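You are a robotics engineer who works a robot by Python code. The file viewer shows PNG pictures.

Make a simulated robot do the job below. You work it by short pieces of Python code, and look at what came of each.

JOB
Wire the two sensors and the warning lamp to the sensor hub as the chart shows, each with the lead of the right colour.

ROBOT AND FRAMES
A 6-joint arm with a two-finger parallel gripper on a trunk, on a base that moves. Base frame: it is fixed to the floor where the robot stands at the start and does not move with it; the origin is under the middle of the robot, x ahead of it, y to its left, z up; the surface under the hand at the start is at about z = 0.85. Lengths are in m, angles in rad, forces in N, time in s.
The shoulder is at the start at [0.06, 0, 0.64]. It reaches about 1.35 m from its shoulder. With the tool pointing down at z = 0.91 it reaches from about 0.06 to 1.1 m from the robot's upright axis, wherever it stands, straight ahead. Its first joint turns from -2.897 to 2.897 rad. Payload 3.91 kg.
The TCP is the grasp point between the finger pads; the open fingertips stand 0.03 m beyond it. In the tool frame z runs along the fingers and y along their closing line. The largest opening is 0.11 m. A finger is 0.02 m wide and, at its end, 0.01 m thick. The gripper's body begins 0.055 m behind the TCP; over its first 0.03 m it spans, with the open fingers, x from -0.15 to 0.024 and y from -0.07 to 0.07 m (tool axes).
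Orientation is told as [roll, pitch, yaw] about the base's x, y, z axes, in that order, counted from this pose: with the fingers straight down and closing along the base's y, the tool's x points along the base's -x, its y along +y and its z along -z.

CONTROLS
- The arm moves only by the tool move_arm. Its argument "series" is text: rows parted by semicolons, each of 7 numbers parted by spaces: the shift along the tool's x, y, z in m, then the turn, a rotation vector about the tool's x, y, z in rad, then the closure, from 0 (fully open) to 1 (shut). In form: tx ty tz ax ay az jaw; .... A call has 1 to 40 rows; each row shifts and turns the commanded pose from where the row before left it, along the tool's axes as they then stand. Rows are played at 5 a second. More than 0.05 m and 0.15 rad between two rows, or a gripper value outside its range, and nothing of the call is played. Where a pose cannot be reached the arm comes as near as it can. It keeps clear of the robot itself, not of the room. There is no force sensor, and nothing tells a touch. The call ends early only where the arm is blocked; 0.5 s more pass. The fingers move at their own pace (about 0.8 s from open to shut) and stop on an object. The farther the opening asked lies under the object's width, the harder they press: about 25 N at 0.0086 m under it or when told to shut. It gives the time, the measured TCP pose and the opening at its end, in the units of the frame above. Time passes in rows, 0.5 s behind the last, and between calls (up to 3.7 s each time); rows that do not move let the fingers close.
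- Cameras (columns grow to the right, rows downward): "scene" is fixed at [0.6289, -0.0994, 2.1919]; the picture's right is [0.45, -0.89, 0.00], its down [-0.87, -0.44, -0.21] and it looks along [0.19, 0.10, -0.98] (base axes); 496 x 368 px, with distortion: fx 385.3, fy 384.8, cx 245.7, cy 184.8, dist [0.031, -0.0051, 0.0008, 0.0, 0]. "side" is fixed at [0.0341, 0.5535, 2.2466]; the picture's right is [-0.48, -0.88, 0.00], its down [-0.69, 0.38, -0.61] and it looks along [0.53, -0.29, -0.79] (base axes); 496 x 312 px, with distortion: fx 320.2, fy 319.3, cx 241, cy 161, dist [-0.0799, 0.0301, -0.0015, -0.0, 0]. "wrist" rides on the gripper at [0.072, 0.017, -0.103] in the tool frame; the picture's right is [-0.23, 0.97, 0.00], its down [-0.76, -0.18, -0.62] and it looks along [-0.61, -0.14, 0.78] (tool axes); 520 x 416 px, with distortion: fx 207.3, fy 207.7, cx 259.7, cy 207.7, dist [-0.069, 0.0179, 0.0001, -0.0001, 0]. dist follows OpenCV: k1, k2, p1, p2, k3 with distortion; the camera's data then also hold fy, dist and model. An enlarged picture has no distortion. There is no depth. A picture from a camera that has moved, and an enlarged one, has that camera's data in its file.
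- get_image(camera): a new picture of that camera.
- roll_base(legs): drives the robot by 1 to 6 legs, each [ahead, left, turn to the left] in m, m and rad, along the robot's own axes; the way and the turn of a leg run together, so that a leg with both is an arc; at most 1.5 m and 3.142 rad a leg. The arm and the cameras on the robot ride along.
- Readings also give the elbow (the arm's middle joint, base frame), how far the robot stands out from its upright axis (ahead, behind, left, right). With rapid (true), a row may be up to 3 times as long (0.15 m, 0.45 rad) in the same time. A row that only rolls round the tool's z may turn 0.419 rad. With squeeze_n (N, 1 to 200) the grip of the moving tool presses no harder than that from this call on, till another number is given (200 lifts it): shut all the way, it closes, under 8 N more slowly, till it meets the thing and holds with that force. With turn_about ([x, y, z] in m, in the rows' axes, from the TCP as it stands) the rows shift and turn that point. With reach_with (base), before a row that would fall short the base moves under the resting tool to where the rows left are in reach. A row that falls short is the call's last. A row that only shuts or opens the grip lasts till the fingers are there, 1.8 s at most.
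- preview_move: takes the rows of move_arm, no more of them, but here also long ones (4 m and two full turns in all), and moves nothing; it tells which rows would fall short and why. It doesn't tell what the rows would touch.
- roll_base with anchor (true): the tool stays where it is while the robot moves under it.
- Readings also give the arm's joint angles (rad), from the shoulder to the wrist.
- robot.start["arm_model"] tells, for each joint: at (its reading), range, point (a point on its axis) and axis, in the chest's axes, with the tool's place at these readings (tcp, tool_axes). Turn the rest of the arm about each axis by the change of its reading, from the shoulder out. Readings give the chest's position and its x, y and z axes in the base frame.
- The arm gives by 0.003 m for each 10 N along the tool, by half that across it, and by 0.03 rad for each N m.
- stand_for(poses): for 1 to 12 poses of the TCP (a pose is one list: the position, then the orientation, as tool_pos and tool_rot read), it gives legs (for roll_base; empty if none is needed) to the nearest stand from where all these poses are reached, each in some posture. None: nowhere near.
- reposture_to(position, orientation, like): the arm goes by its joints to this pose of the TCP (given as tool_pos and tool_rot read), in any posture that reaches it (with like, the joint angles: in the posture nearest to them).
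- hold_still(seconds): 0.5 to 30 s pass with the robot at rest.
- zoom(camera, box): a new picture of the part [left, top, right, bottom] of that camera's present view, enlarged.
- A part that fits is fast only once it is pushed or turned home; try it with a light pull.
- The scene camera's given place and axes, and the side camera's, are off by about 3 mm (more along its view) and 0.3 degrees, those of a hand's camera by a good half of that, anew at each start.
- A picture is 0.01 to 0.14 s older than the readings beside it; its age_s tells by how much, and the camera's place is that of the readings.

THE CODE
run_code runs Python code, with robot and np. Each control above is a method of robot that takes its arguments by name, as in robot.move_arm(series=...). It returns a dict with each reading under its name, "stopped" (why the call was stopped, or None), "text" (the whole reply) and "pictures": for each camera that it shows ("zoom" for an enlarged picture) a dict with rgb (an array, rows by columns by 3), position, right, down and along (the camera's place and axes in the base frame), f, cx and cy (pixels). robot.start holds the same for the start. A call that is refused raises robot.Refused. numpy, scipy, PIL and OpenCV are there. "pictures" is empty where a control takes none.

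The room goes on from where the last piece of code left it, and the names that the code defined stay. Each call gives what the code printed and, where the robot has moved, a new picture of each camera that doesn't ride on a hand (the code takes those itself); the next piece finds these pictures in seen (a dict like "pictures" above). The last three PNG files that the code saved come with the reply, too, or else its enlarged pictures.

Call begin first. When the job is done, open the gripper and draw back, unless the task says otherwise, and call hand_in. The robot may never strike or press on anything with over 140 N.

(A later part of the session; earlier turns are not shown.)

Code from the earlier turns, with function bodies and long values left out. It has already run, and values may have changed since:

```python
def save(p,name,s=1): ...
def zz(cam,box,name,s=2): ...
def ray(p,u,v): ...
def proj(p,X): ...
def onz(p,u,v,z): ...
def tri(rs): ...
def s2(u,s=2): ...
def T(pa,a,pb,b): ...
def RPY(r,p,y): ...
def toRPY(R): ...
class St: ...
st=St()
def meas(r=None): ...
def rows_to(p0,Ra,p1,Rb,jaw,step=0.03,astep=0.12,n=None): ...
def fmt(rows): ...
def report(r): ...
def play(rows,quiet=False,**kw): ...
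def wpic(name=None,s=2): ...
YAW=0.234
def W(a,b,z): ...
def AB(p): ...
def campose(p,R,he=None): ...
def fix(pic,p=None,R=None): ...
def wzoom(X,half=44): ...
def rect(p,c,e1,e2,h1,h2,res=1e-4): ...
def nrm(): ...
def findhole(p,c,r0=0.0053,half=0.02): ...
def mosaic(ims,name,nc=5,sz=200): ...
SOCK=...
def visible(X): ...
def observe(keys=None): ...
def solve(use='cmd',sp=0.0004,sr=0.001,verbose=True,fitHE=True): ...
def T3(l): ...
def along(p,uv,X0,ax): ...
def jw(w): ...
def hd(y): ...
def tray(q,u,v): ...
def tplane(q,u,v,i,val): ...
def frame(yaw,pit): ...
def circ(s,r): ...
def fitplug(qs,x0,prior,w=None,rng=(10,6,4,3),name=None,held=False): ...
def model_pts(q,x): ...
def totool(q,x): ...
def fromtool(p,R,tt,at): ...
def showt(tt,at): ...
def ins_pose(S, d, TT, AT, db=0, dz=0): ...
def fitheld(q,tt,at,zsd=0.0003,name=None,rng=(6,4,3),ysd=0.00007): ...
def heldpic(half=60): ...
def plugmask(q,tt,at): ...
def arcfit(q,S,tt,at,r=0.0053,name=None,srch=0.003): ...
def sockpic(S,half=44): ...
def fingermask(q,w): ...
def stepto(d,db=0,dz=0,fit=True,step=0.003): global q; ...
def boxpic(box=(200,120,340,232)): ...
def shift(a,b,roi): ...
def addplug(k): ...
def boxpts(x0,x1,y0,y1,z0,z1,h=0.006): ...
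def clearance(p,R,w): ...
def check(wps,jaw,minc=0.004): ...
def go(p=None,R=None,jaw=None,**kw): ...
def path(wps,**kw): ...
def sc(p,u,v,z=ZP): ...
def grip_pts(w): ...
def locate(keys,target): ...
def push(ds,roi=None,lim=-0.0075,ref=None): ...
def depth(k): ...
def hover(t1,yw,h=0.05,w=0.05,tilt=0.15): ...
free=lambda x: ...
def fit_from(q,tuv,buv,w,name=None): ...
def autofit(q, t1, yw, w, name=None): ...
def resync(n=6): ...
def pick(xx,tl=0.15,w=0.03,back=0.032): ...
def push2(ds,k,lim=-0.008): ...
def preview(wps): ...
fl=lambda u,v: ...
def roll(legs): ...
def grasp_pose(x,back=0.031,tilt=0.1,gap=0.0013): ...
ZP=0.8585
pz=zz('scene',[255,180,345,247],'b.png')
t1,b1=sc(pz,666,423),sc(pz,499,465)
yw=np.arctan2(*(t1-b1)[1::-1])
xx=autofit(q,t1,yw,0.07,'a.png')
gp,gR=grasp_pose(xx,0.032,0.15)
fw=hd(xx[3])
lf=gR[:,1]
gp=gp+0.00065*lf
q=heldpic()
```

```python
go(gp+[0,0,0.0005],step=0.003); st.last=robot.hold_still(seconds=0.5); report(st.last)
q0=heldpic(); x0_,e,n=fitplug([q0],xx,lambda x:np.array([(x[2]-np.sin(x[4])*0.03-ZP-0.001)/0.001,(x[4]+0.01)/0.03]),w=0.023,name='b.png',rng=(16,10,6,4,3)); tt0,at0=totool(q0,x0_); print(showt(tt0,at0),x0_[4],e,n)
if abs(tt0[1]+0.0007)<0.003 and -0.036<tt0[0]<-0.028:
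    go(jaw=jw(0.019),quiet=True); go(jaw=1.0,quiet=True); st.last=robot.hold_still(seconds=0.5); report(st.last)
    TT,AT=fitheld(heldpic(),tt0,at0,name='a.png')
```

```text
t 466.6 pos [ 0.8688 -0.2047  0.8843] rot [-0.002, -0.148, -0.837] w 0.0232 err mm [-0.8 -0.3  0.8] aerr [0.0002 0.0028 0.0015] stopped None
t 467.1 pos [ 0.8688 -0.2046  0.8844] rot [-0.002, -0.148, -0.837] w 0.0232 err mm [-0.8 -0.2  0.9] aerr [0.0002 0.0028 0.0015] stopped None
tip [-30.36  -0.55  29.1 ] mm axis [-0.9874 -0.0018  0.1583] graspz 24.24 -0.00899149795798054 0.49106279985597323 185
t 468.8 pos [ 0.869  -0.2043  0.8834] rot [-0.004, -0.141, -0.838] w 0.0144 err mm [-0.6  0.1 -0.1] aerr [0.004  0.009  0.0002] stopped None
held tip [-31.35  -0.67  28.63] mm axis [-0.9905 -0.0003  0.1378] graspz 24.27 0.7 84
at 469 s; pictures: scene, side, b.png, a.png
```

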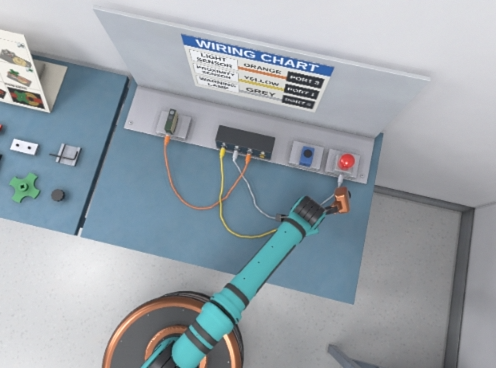

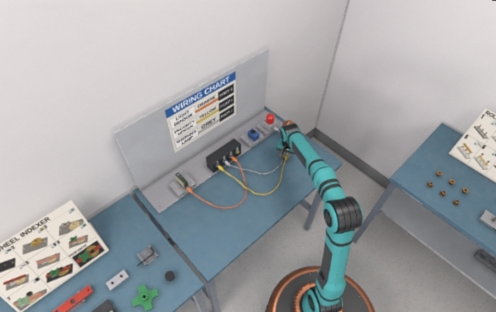

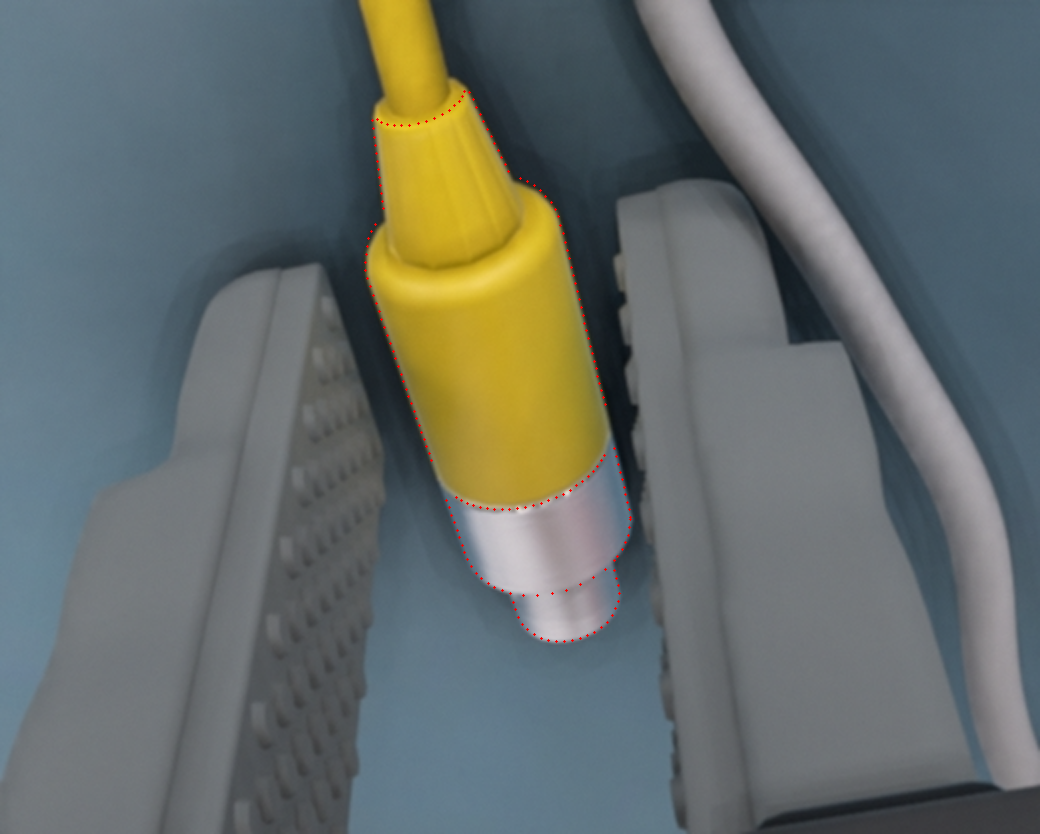

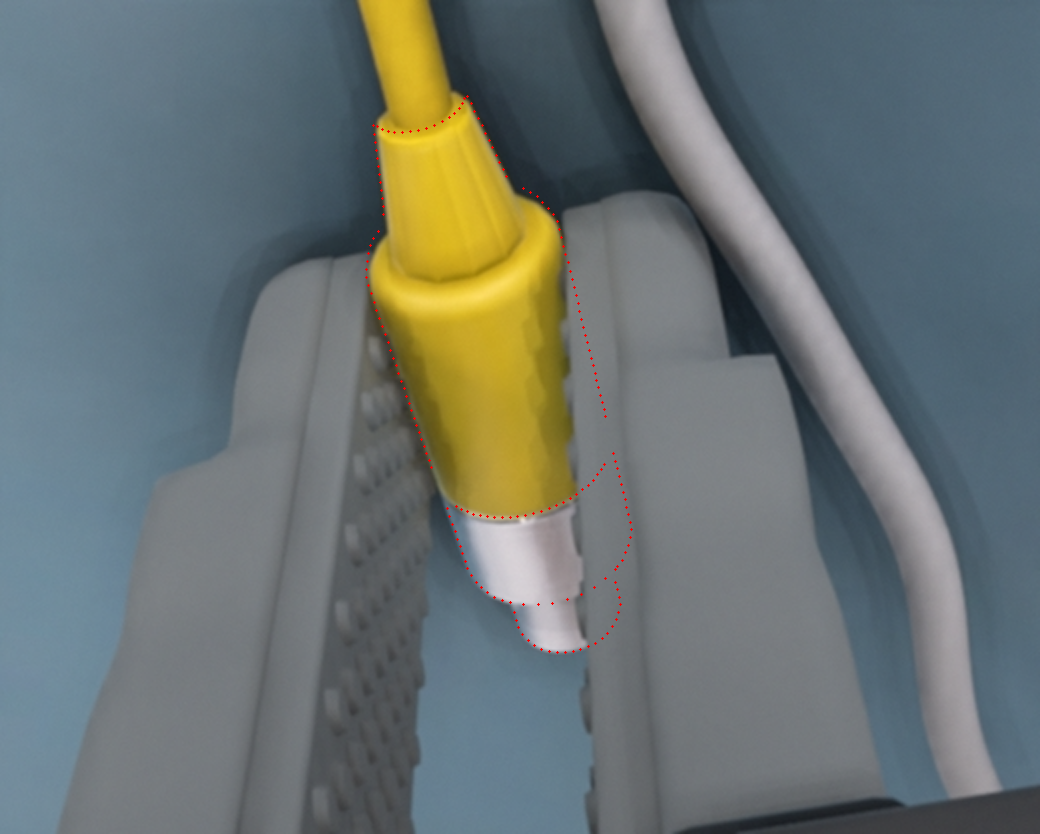

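```python
TT=np.array([-0.0315,-0.0007,0.0291]); AT=np.array([-0.9885,0,0.151])
go(st.p-0.006*st.R[:,1]+[0,0,0.003],step=0.004); go(st.p+[0,0,0.05],step=0.01)
S=W(0.982,-0.3535,0.9012); p_,R_=ins_pose(S,-0.016,TT,AT,db=0.010)
path([(W(0.86,-0.365,0.945),RPY(0,-0.15,YAW-0.3)),(p_+W(-0.01,0,0.01),R_),(p_,R_)],step=0.01,astep=0.07); st.last=robot.hold_still(seconds=0.6); report(st.last)
fitheld(heldpic(),TT,AT,name='c.png')
q=sockpic(S); X,im=arcfit(q,S,TT,AT,srch=0.005); S[:]=X; ims=[im]
X=stepto(-0.008,step=0.006); S[:]=0.5*(S+X); X=stepto(-0.004); S[:]=0.5*(S+X); X=stepto(-0.002); S[:]=0.5*(S+X); X=stepto(-0.0005)
mosaic(ims,'a.png',5,208)
```

```text
t 469.7 pos [ 0.8642 -0.2084  0.8862] rot [-0.004, -0.141, -0.838] w 0.0144 err mm [-1.  -0.  -0.3] aerr [0.004  0.009  0.0002] stopped None
t 471.1 pos [ 0.865  -0.2092  0.9364] rot [-0.004, -0.141, -0.838] w 0.0144 err mm [-0.2 -0.8 -0.1] aerr [0.004  0.009  0.0002] stopped None
t 475.7 pos [ 0.9845 -0.118   0.9242] rot [0.0, -0.148, 0.226] w 0.0144 err mm [-0.1 -0.4 -1. ] aerr [-0.0008  0.0035 -0.006 ] stopped None
t 476.3 pos [ 0.9844 -0.1182  0.9244] rot [0.0, -0.15, 0.226] w 0.0144 err mm [-0.2 -0.6 -0.8] aerr [-0.0004  0.0015 -0.006 ] stopped None
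held tip [-31.9   -0.64  29.28] mm axis [-0.9887 -0.0027  0.1496] graspz 24.45 1.04 85
hole [ 0.982  -0.3525  0.9023] n 90 rfree 5.37 tip-hole mm [-16.     8.99  -1.06]
d -8.0 meas-cmd [ 0.1 -0.7 -2.2] [0.0, -0.15, 0.226] 0.0144
hole [ 0.982  -0.3527  0.9021] n 27 rfree 5.24 tip-hole mm [-8.    0.22  0.16]
d -4.0 meas-cmd [ 0.6 -1.1 -1.3] [0.0, -0.15, 0.226] 0.0144
hole [ 0.982  -0.3529  0.9023] n 23 rfree 5.36 tip-hole mm [-4.    0.3  -0.12]
d -2.0 meas-cmd [-1.3 -0.7 -0.8] [0.0, -0.15, 0.226] 0.0144
hole [ 0.982  -0.3525  0.9021] n 17 rfree 5.17 tip-hole mm [-2.   -0.25  0.18]
d -0.5 meas-cmd [-0.7 -2.5 -1.3] [0.0, -0.15, 0.226] 0.0144
hole [ 0.982  -0.3528  0.9026] n 20 rfree 5.32 tip-hole mm [-0.5   0.21 -0.42]
at 481 s; pictures: scene, side, c.png, a.png
```

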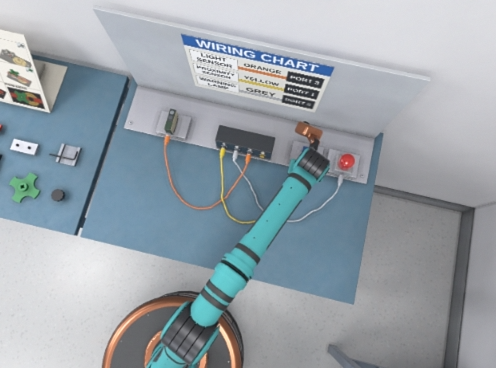

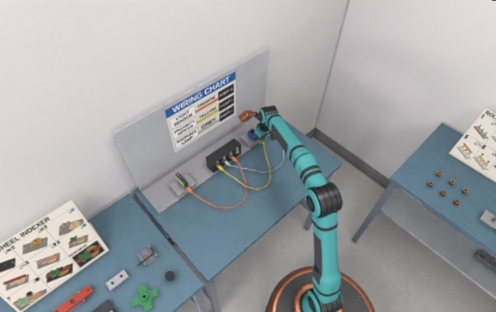

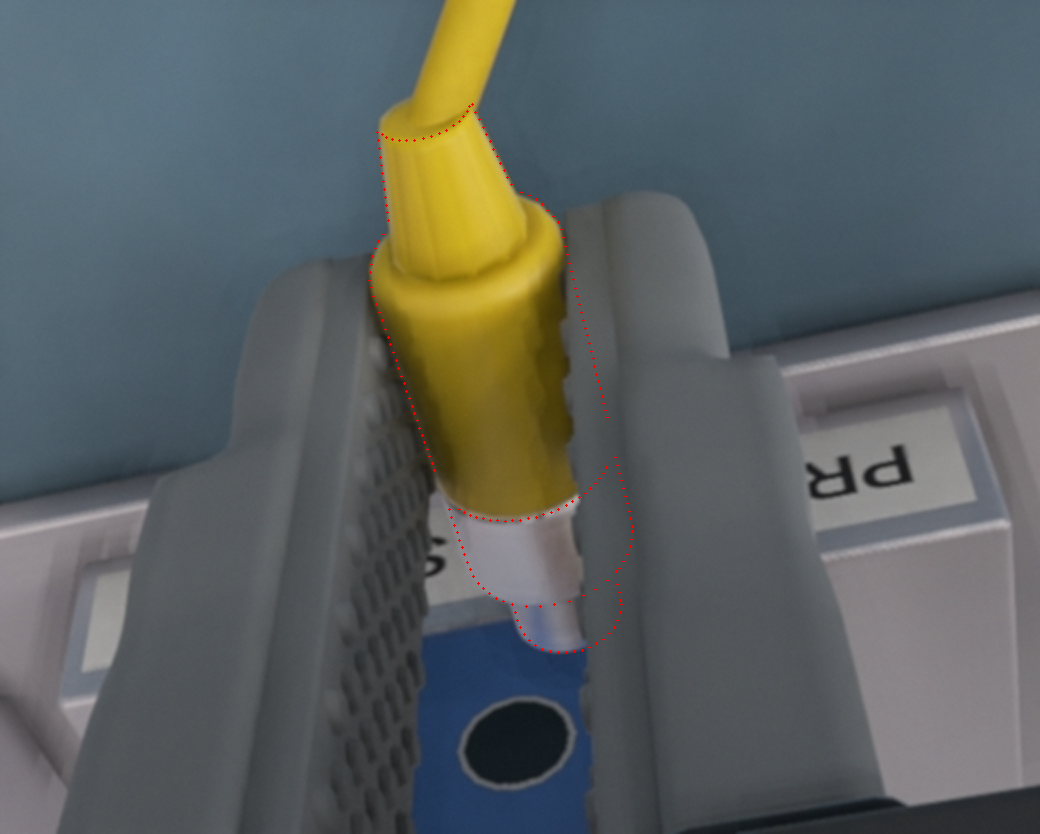

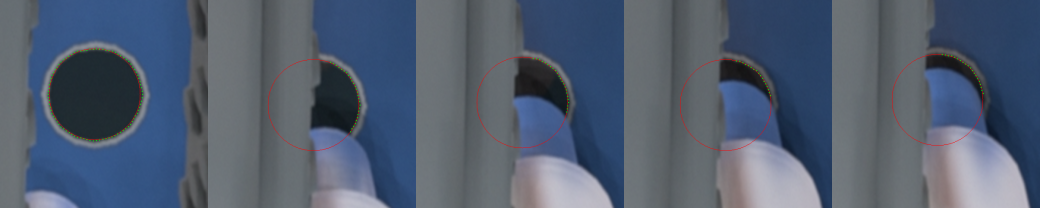

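```python
raw,b=push([0.001,0.003,0.005,0.007],roi=(345,160,440,205),lim=-0.0048); mosaic(raw,'b.png',2,520)
```

```text
d 1.0 meas-cmd [ 0.7 -0.3 -2.3] [-0.001, -0.148, 0.224] 0.0144
d 3.0 meas-cmd [-1.6 -2.3 -1.6] [0.0, -0.146, 0.226] 0.0144
     shift [-0.22, -3.81, 0.99]
d 5.0 meas-cmd [-1.5 -0.2  0.1] [0.004, -0.145, 0.228] 0.0144
     shift [-0.51, -5.81, 0.99]
d 7.0 meas-cmd [-2.5  0.1 -0.4] [0.003, -0.142, 0.229] 0.0144
     shift [-0.27, -3.2, 0.99]
at 485 s; pictures: scene, side, b.png
```

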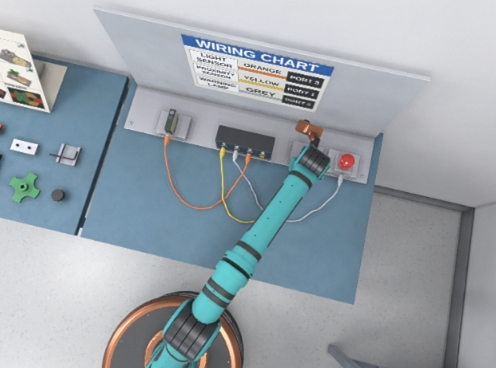

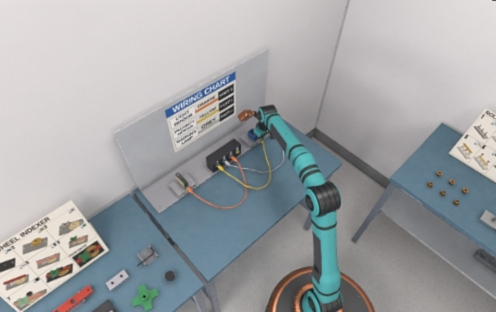

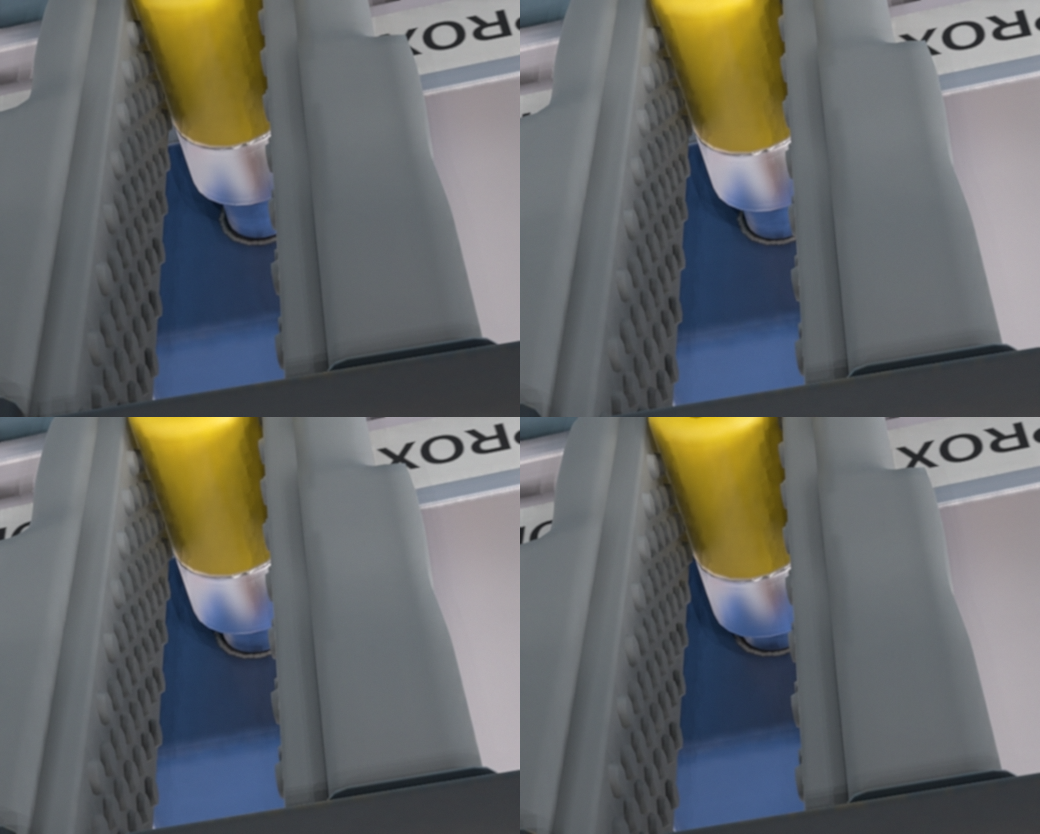

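```python
raw,b=push([0.007,0.010,0.0125,0.0145,0.016,0.011,0.0092,0.016,0.0108],roi=(345,160,440,200),lim=-0.008); save(b,'c.png',2)
```

```text
d 7.0 meas-cmd [-2.4  0.1 -0.4] [0.003, -0.142, 0.229] 0.0144
d 10.0 meas-cmd [-3.  -1.  -1.3] [0.001, -0.14, 0.228] 0.0144
     shift [-0.6, -8.73, 0.98]
d 12.5 meas-cmd [-1.3 -0.6 -1.1] [0.001, -0.14, 0.228] 0.0144
     shift [-0.6, -8.68, 0.98]
d 14.5 meas-cmd [-3.1 -0.7 -1. ] [0.002, -0.136, 0.228] 0.0144
     shift [0.11, 0.33, 0.99]
d 16.0 meas-cmd [-4.5 -0.8 -0.9] [0.001, -0.133, 0.228] 0.0144
     shift [0.18, 0.14, 1.0]
d 11.0 meas-cmd [ 0.2 -0.7 -1.3] [0.003, -0.145, 0.228] 0.0144
     shift [0.08, -1.19, 0.99]
d 9.2 meas-cmd [ 1.8 -0.7 -1.5] [0.003, -0.152, 0.23] 0.0144
     shift [-0.02, -0.61, 0.98]
d 16.0 meas-cmd [-4.5 -0.9 -0.8] [0.005, -0.132, 0.23] 0.0144
     shift [-0.21, 1.87, 0.99]
d 10.8 meas-cmd [ 0.3 -0.7 -1.3] [0.002, -0.146, 0.226] 0.0144
     shift [0.31, -1.63, 0.98]
at 495 s; pictures: scene, side, c.png
```

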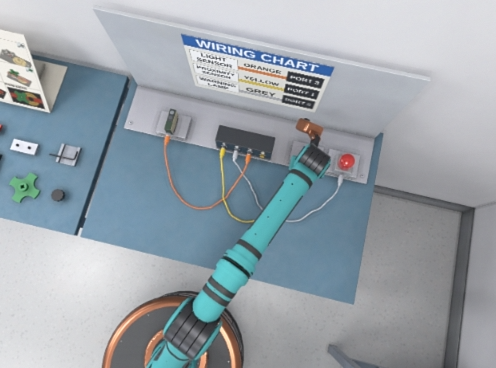

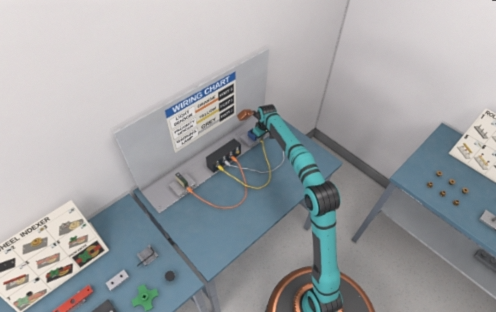

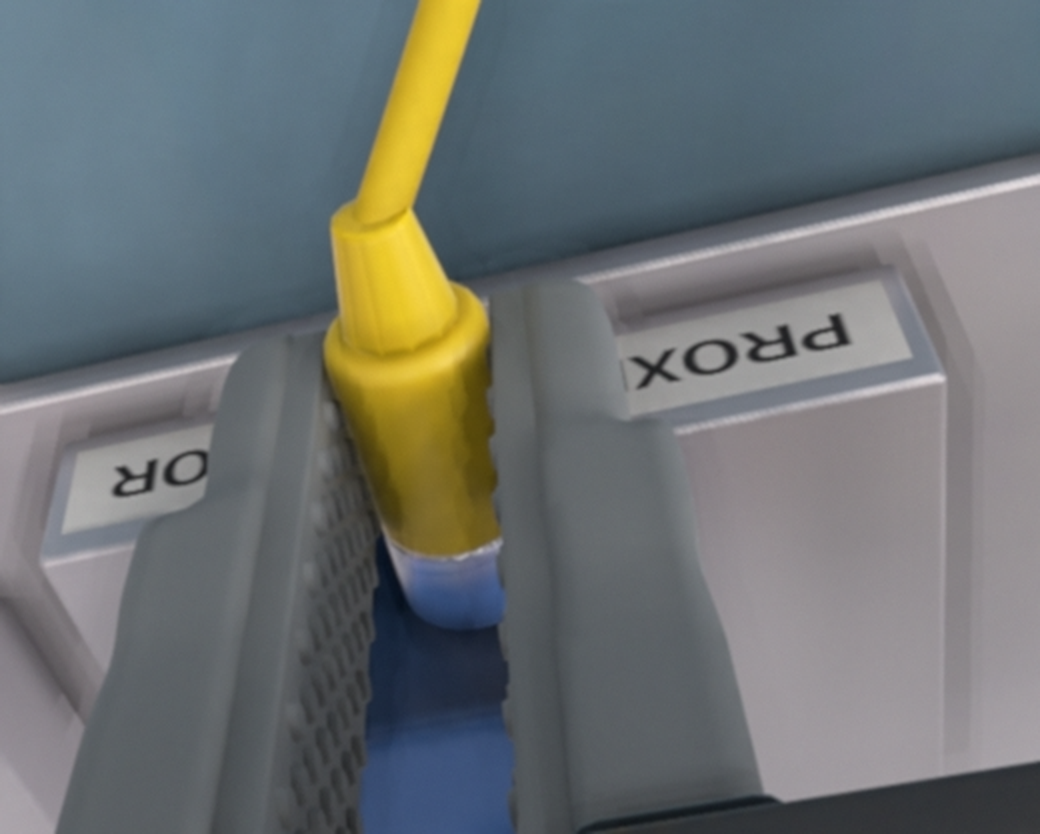

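```python
go(jaw=jw(0.03),n=3); go(st.p+W(-0.006,0,0.06),step=0.01); addplug('prox')
go(W(0.92,-0.36,1.04),RPY(0,-0.1,YAW))
Rv=RPY(0,0,YAW+1.35); ims=[]
wps={k:(W(0.982,AB(SOCK[k])[1]+0.045,1.03),Rv) for k in('lamp','prox','p3','p2','p1','light')}
r=preview([(W(0.94,-0.40,1.04),Rv)]+list(wps.values()))
if 'every row' in r['text']:
    go(W(0.94,-0.40,1.04),Rv,jaw=jw(0.08))
    for k,w_ in wps.items():
        go(*w_,step=0.02); st.last=robot.hold_still(seconds=0.6)
        c=W(0.97,AB(SOCK[k])[1],0.9012); q=wzoom(c,44)
        im=rect(q,c,-W(0,1,0),-W(1,0,0),0.018,0.036,res=1e-4); print(k,AB(q['position'])); ims.append(im)
    mosaic(ims[::-1],'a.png',6,260)
```

```text
t 496.5 pos [ 1.0123 -0.1209  0.9256] rot [0.002, -0.146, 0.226] w 0.0306 err mm [-0.5 -0.6 -0.6] aerr [ 0.0007  0.0059 -0.0057] stopped None
t 498.3 pos [ 1.0077 -0.1231  0.9849] rot [0.002, -0.146, 0.226] w 0.0306 err mm [ 0.8 -1.4 -1.3] aerr [ 0.0007  0.0059 -0.0057] stopped None
t 499.3 pos [ 0.979  -0.1373  1.0384] rot [-0.001, -0.096, 0.227] w 0.0306 err mm [ 0.6 -0.4 -1.6] aerr [-0.0019  0.0037 -0.0071] stopped None
every row is in reach
t 502.3 pos [ 1.007  -0.1727  1.0385] rot [0.007, -0.003, 1.584] w 0.0802 err mm [-0.1 -1.6 -1.5] aerr [0.0029 0.007  0.    ] stopped None
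t 503.5 pos [ 1.0557 -0.1984  1.0299] rot [0.008, 0.0, 1.582] w 0.0802 err mm [-0.7 -1.6 -0.1] aerr [-0.0001  0.008  -0.002 ] stopped None
lamp [ 0.9493 -0.5029  1.1348]
t 506.0 pos [ 1.0267 -0.0735  1.029 ] rot [0.008, 0.002, 1.582] w 0.0802 err mm [-0.1 -1.1 -1. ] aerr [-0.0021  0.008  -0.002 ] stopped None
prox [ 0.9493 -0.375   1.1348]
t 509.7 pos [0.9823 0.118  1.0287] rot [0.008, 0.002, 1.582] w 0.0802 err mm [ 1.1 -0.9 -1.3] aerr [-0.0021  0.008  -0.002 ] stopped None
p3 [ 0.9493 -0.1783  1.1348]
t 511.3 pos [0.971  0.1628 1.0296] rot [0.008, 0.002, 1.581] w 0.0802 err mm [ 0.5 -1.  -0.4] aerr [-0.0021  0.008  -0.003 ] stopped None
p2 [ 0.9493 -0.1321  1.1348]
t 513.0 pos [0.9593 0.2075 1.0304] rot [0.008, 0.002, 1.581] w 0.0802 err mm [-0.4 -1.3  0.4] aerr [-0.0021  0.008  -0.003 ] stopped None
p1 [ 0.9493 -0.0859  1.1348]
t 516.1 pos [0.9146 0.4048 1.0282] rot [0.008, 0.004, 1.581] w 0.0802 err mm [ 1.6  0.  -1.8] aerr [-0.0041  0.008  -0.003 ] stopped None
light [0.9493 0.1156 1.1348]
at 517 s; pictures: scene, side, a.png
```

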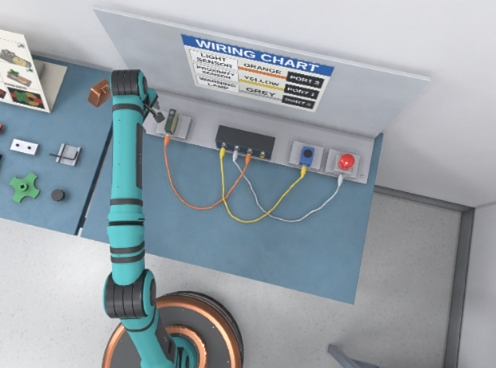

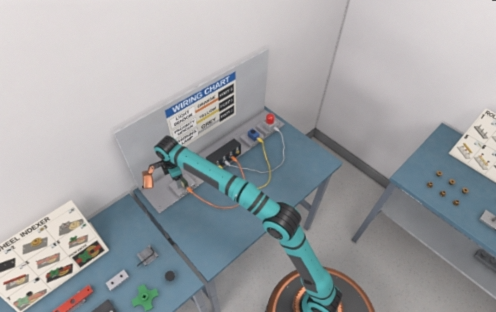

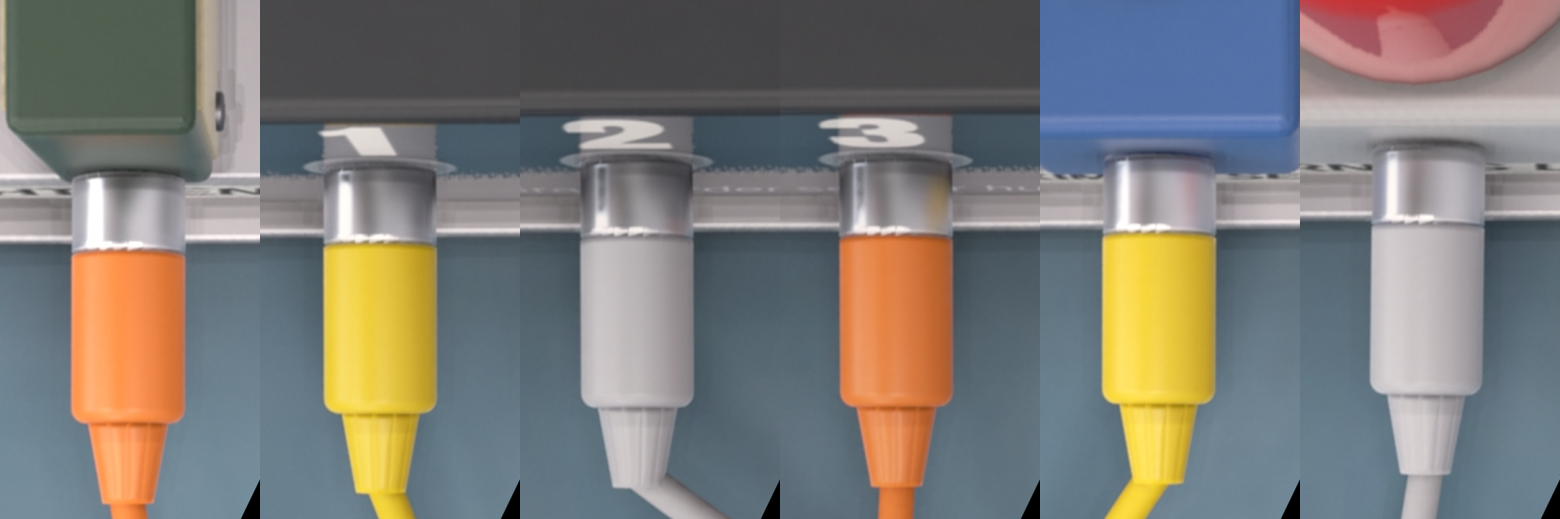

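```python
wps=[(W(0.85,0.10,1.10),RPY(0,0,YAW+0.8)),(W(0.66,-0.05,1.12),RPY(0,0,YAW)),(W(0.58,-0.42,1.12),RPY(0,0,-0.3))]
r=preview(wps)
if 'every row' in r['text']:
    path(wps); go(jaw=0.0); st.last=robot.hold_still(seconds=5); print(st.last['text'])
pz=zz('scene',[140,20,390,240],'a.png'); pz2=zz('side',[155,85,305,220],'b.png')
```

```text
every row is in reach
t 523.6 pos [ 0.6607 -0.2742  1.1196] rot [0.001, 0.002, -0.298] w 0.0802 err mm [-0.9 -0.1 -0.4] aerr [0.0015 0.0016 0.002 ] stopped None
t 524.1 pos [ 0.6605 -0.2747  1.1193] rot [0.001, 0.004, -0.298] w 0.1099 err mm [-1.1 -0.6 -0.7] aerr [0.0021 0.0035 0.002 ] stopped None
clock: 529.1
tool_pos: [0.6605, -0.2747, 1.1193]
tool_rot: [0.001, 0.004, -0.298]
grip_width: 0.1099
joint angles: [0.51, -0.056, 0.0, 1.541, 0.0, 1.656, -0.215]
elbow: [0.1875, -0.0069, 1.2338]
robot x, y, heading: [0.113, -0.0003, -0.007]
stands out: [0.711, 0.305, 0.305, 0.342]
chest position: [0.176, -0.0015, 0.6389]
chest axes: [[1.0, -0.0046, -0.0025], [0.0046, 1.0, 0.0009], [0.0025, -0.0009, 1.0]]
at 529 s; pictures: scene, side, a.png, b.png
```

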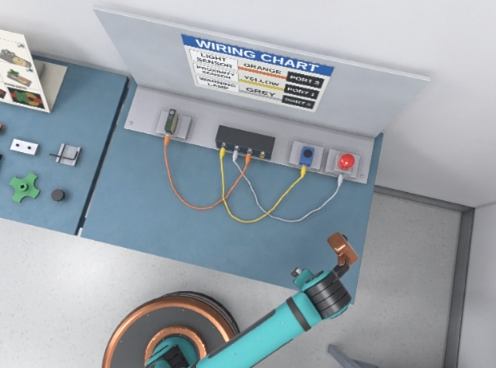

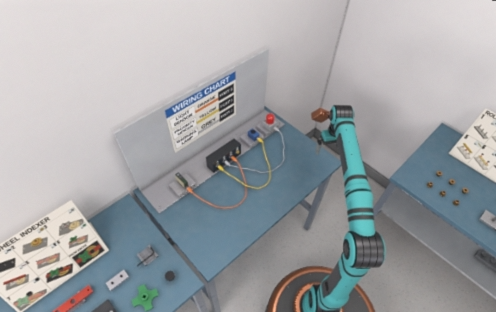

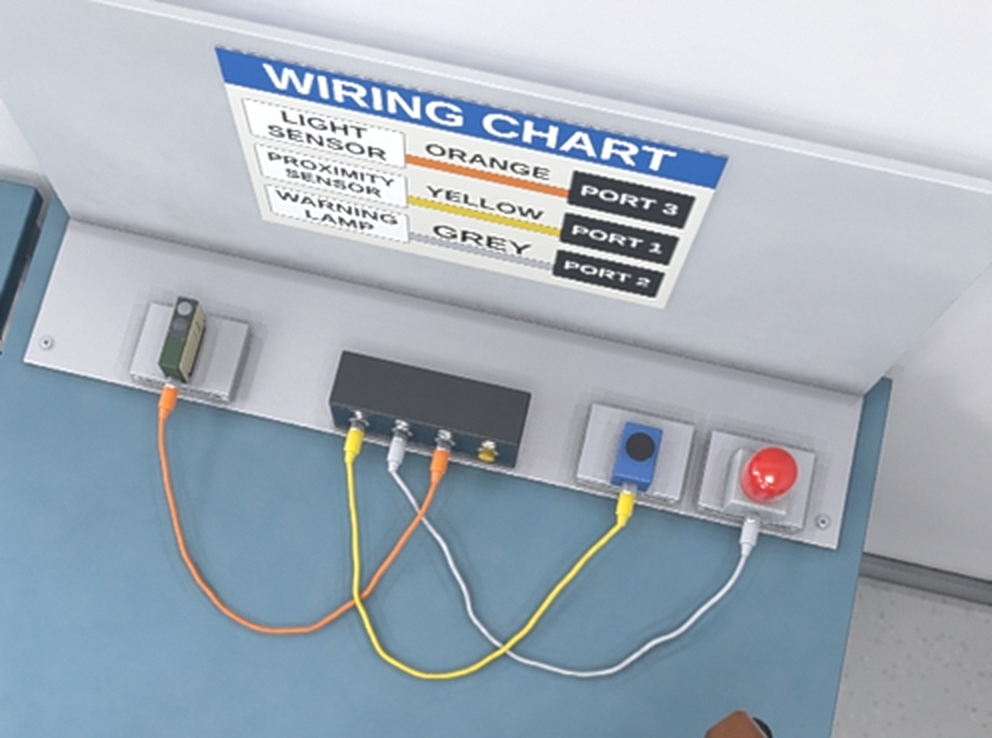

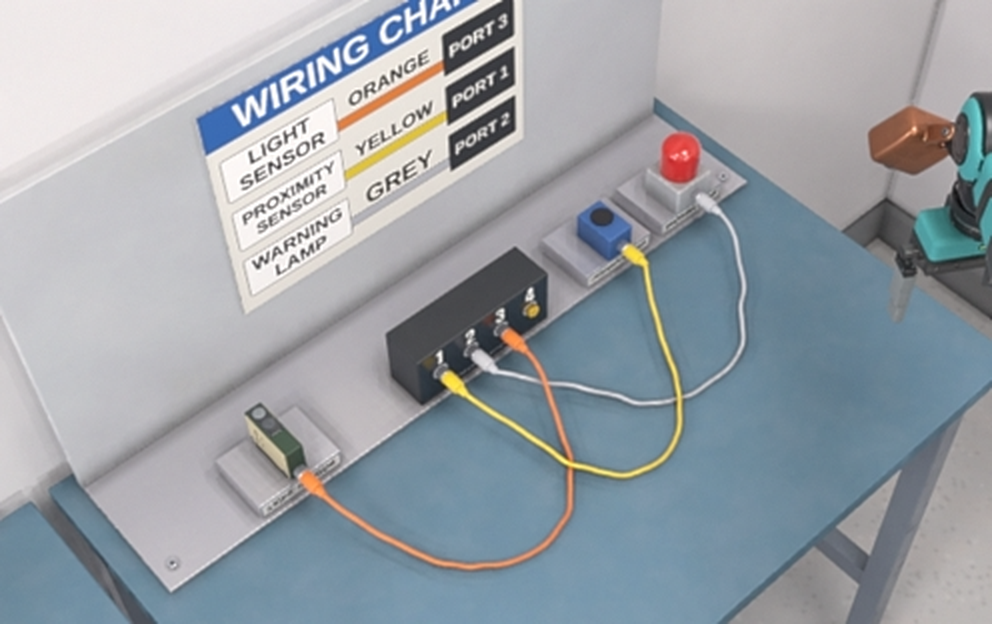

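Request:
hand_in()

```text
Handed in.
```

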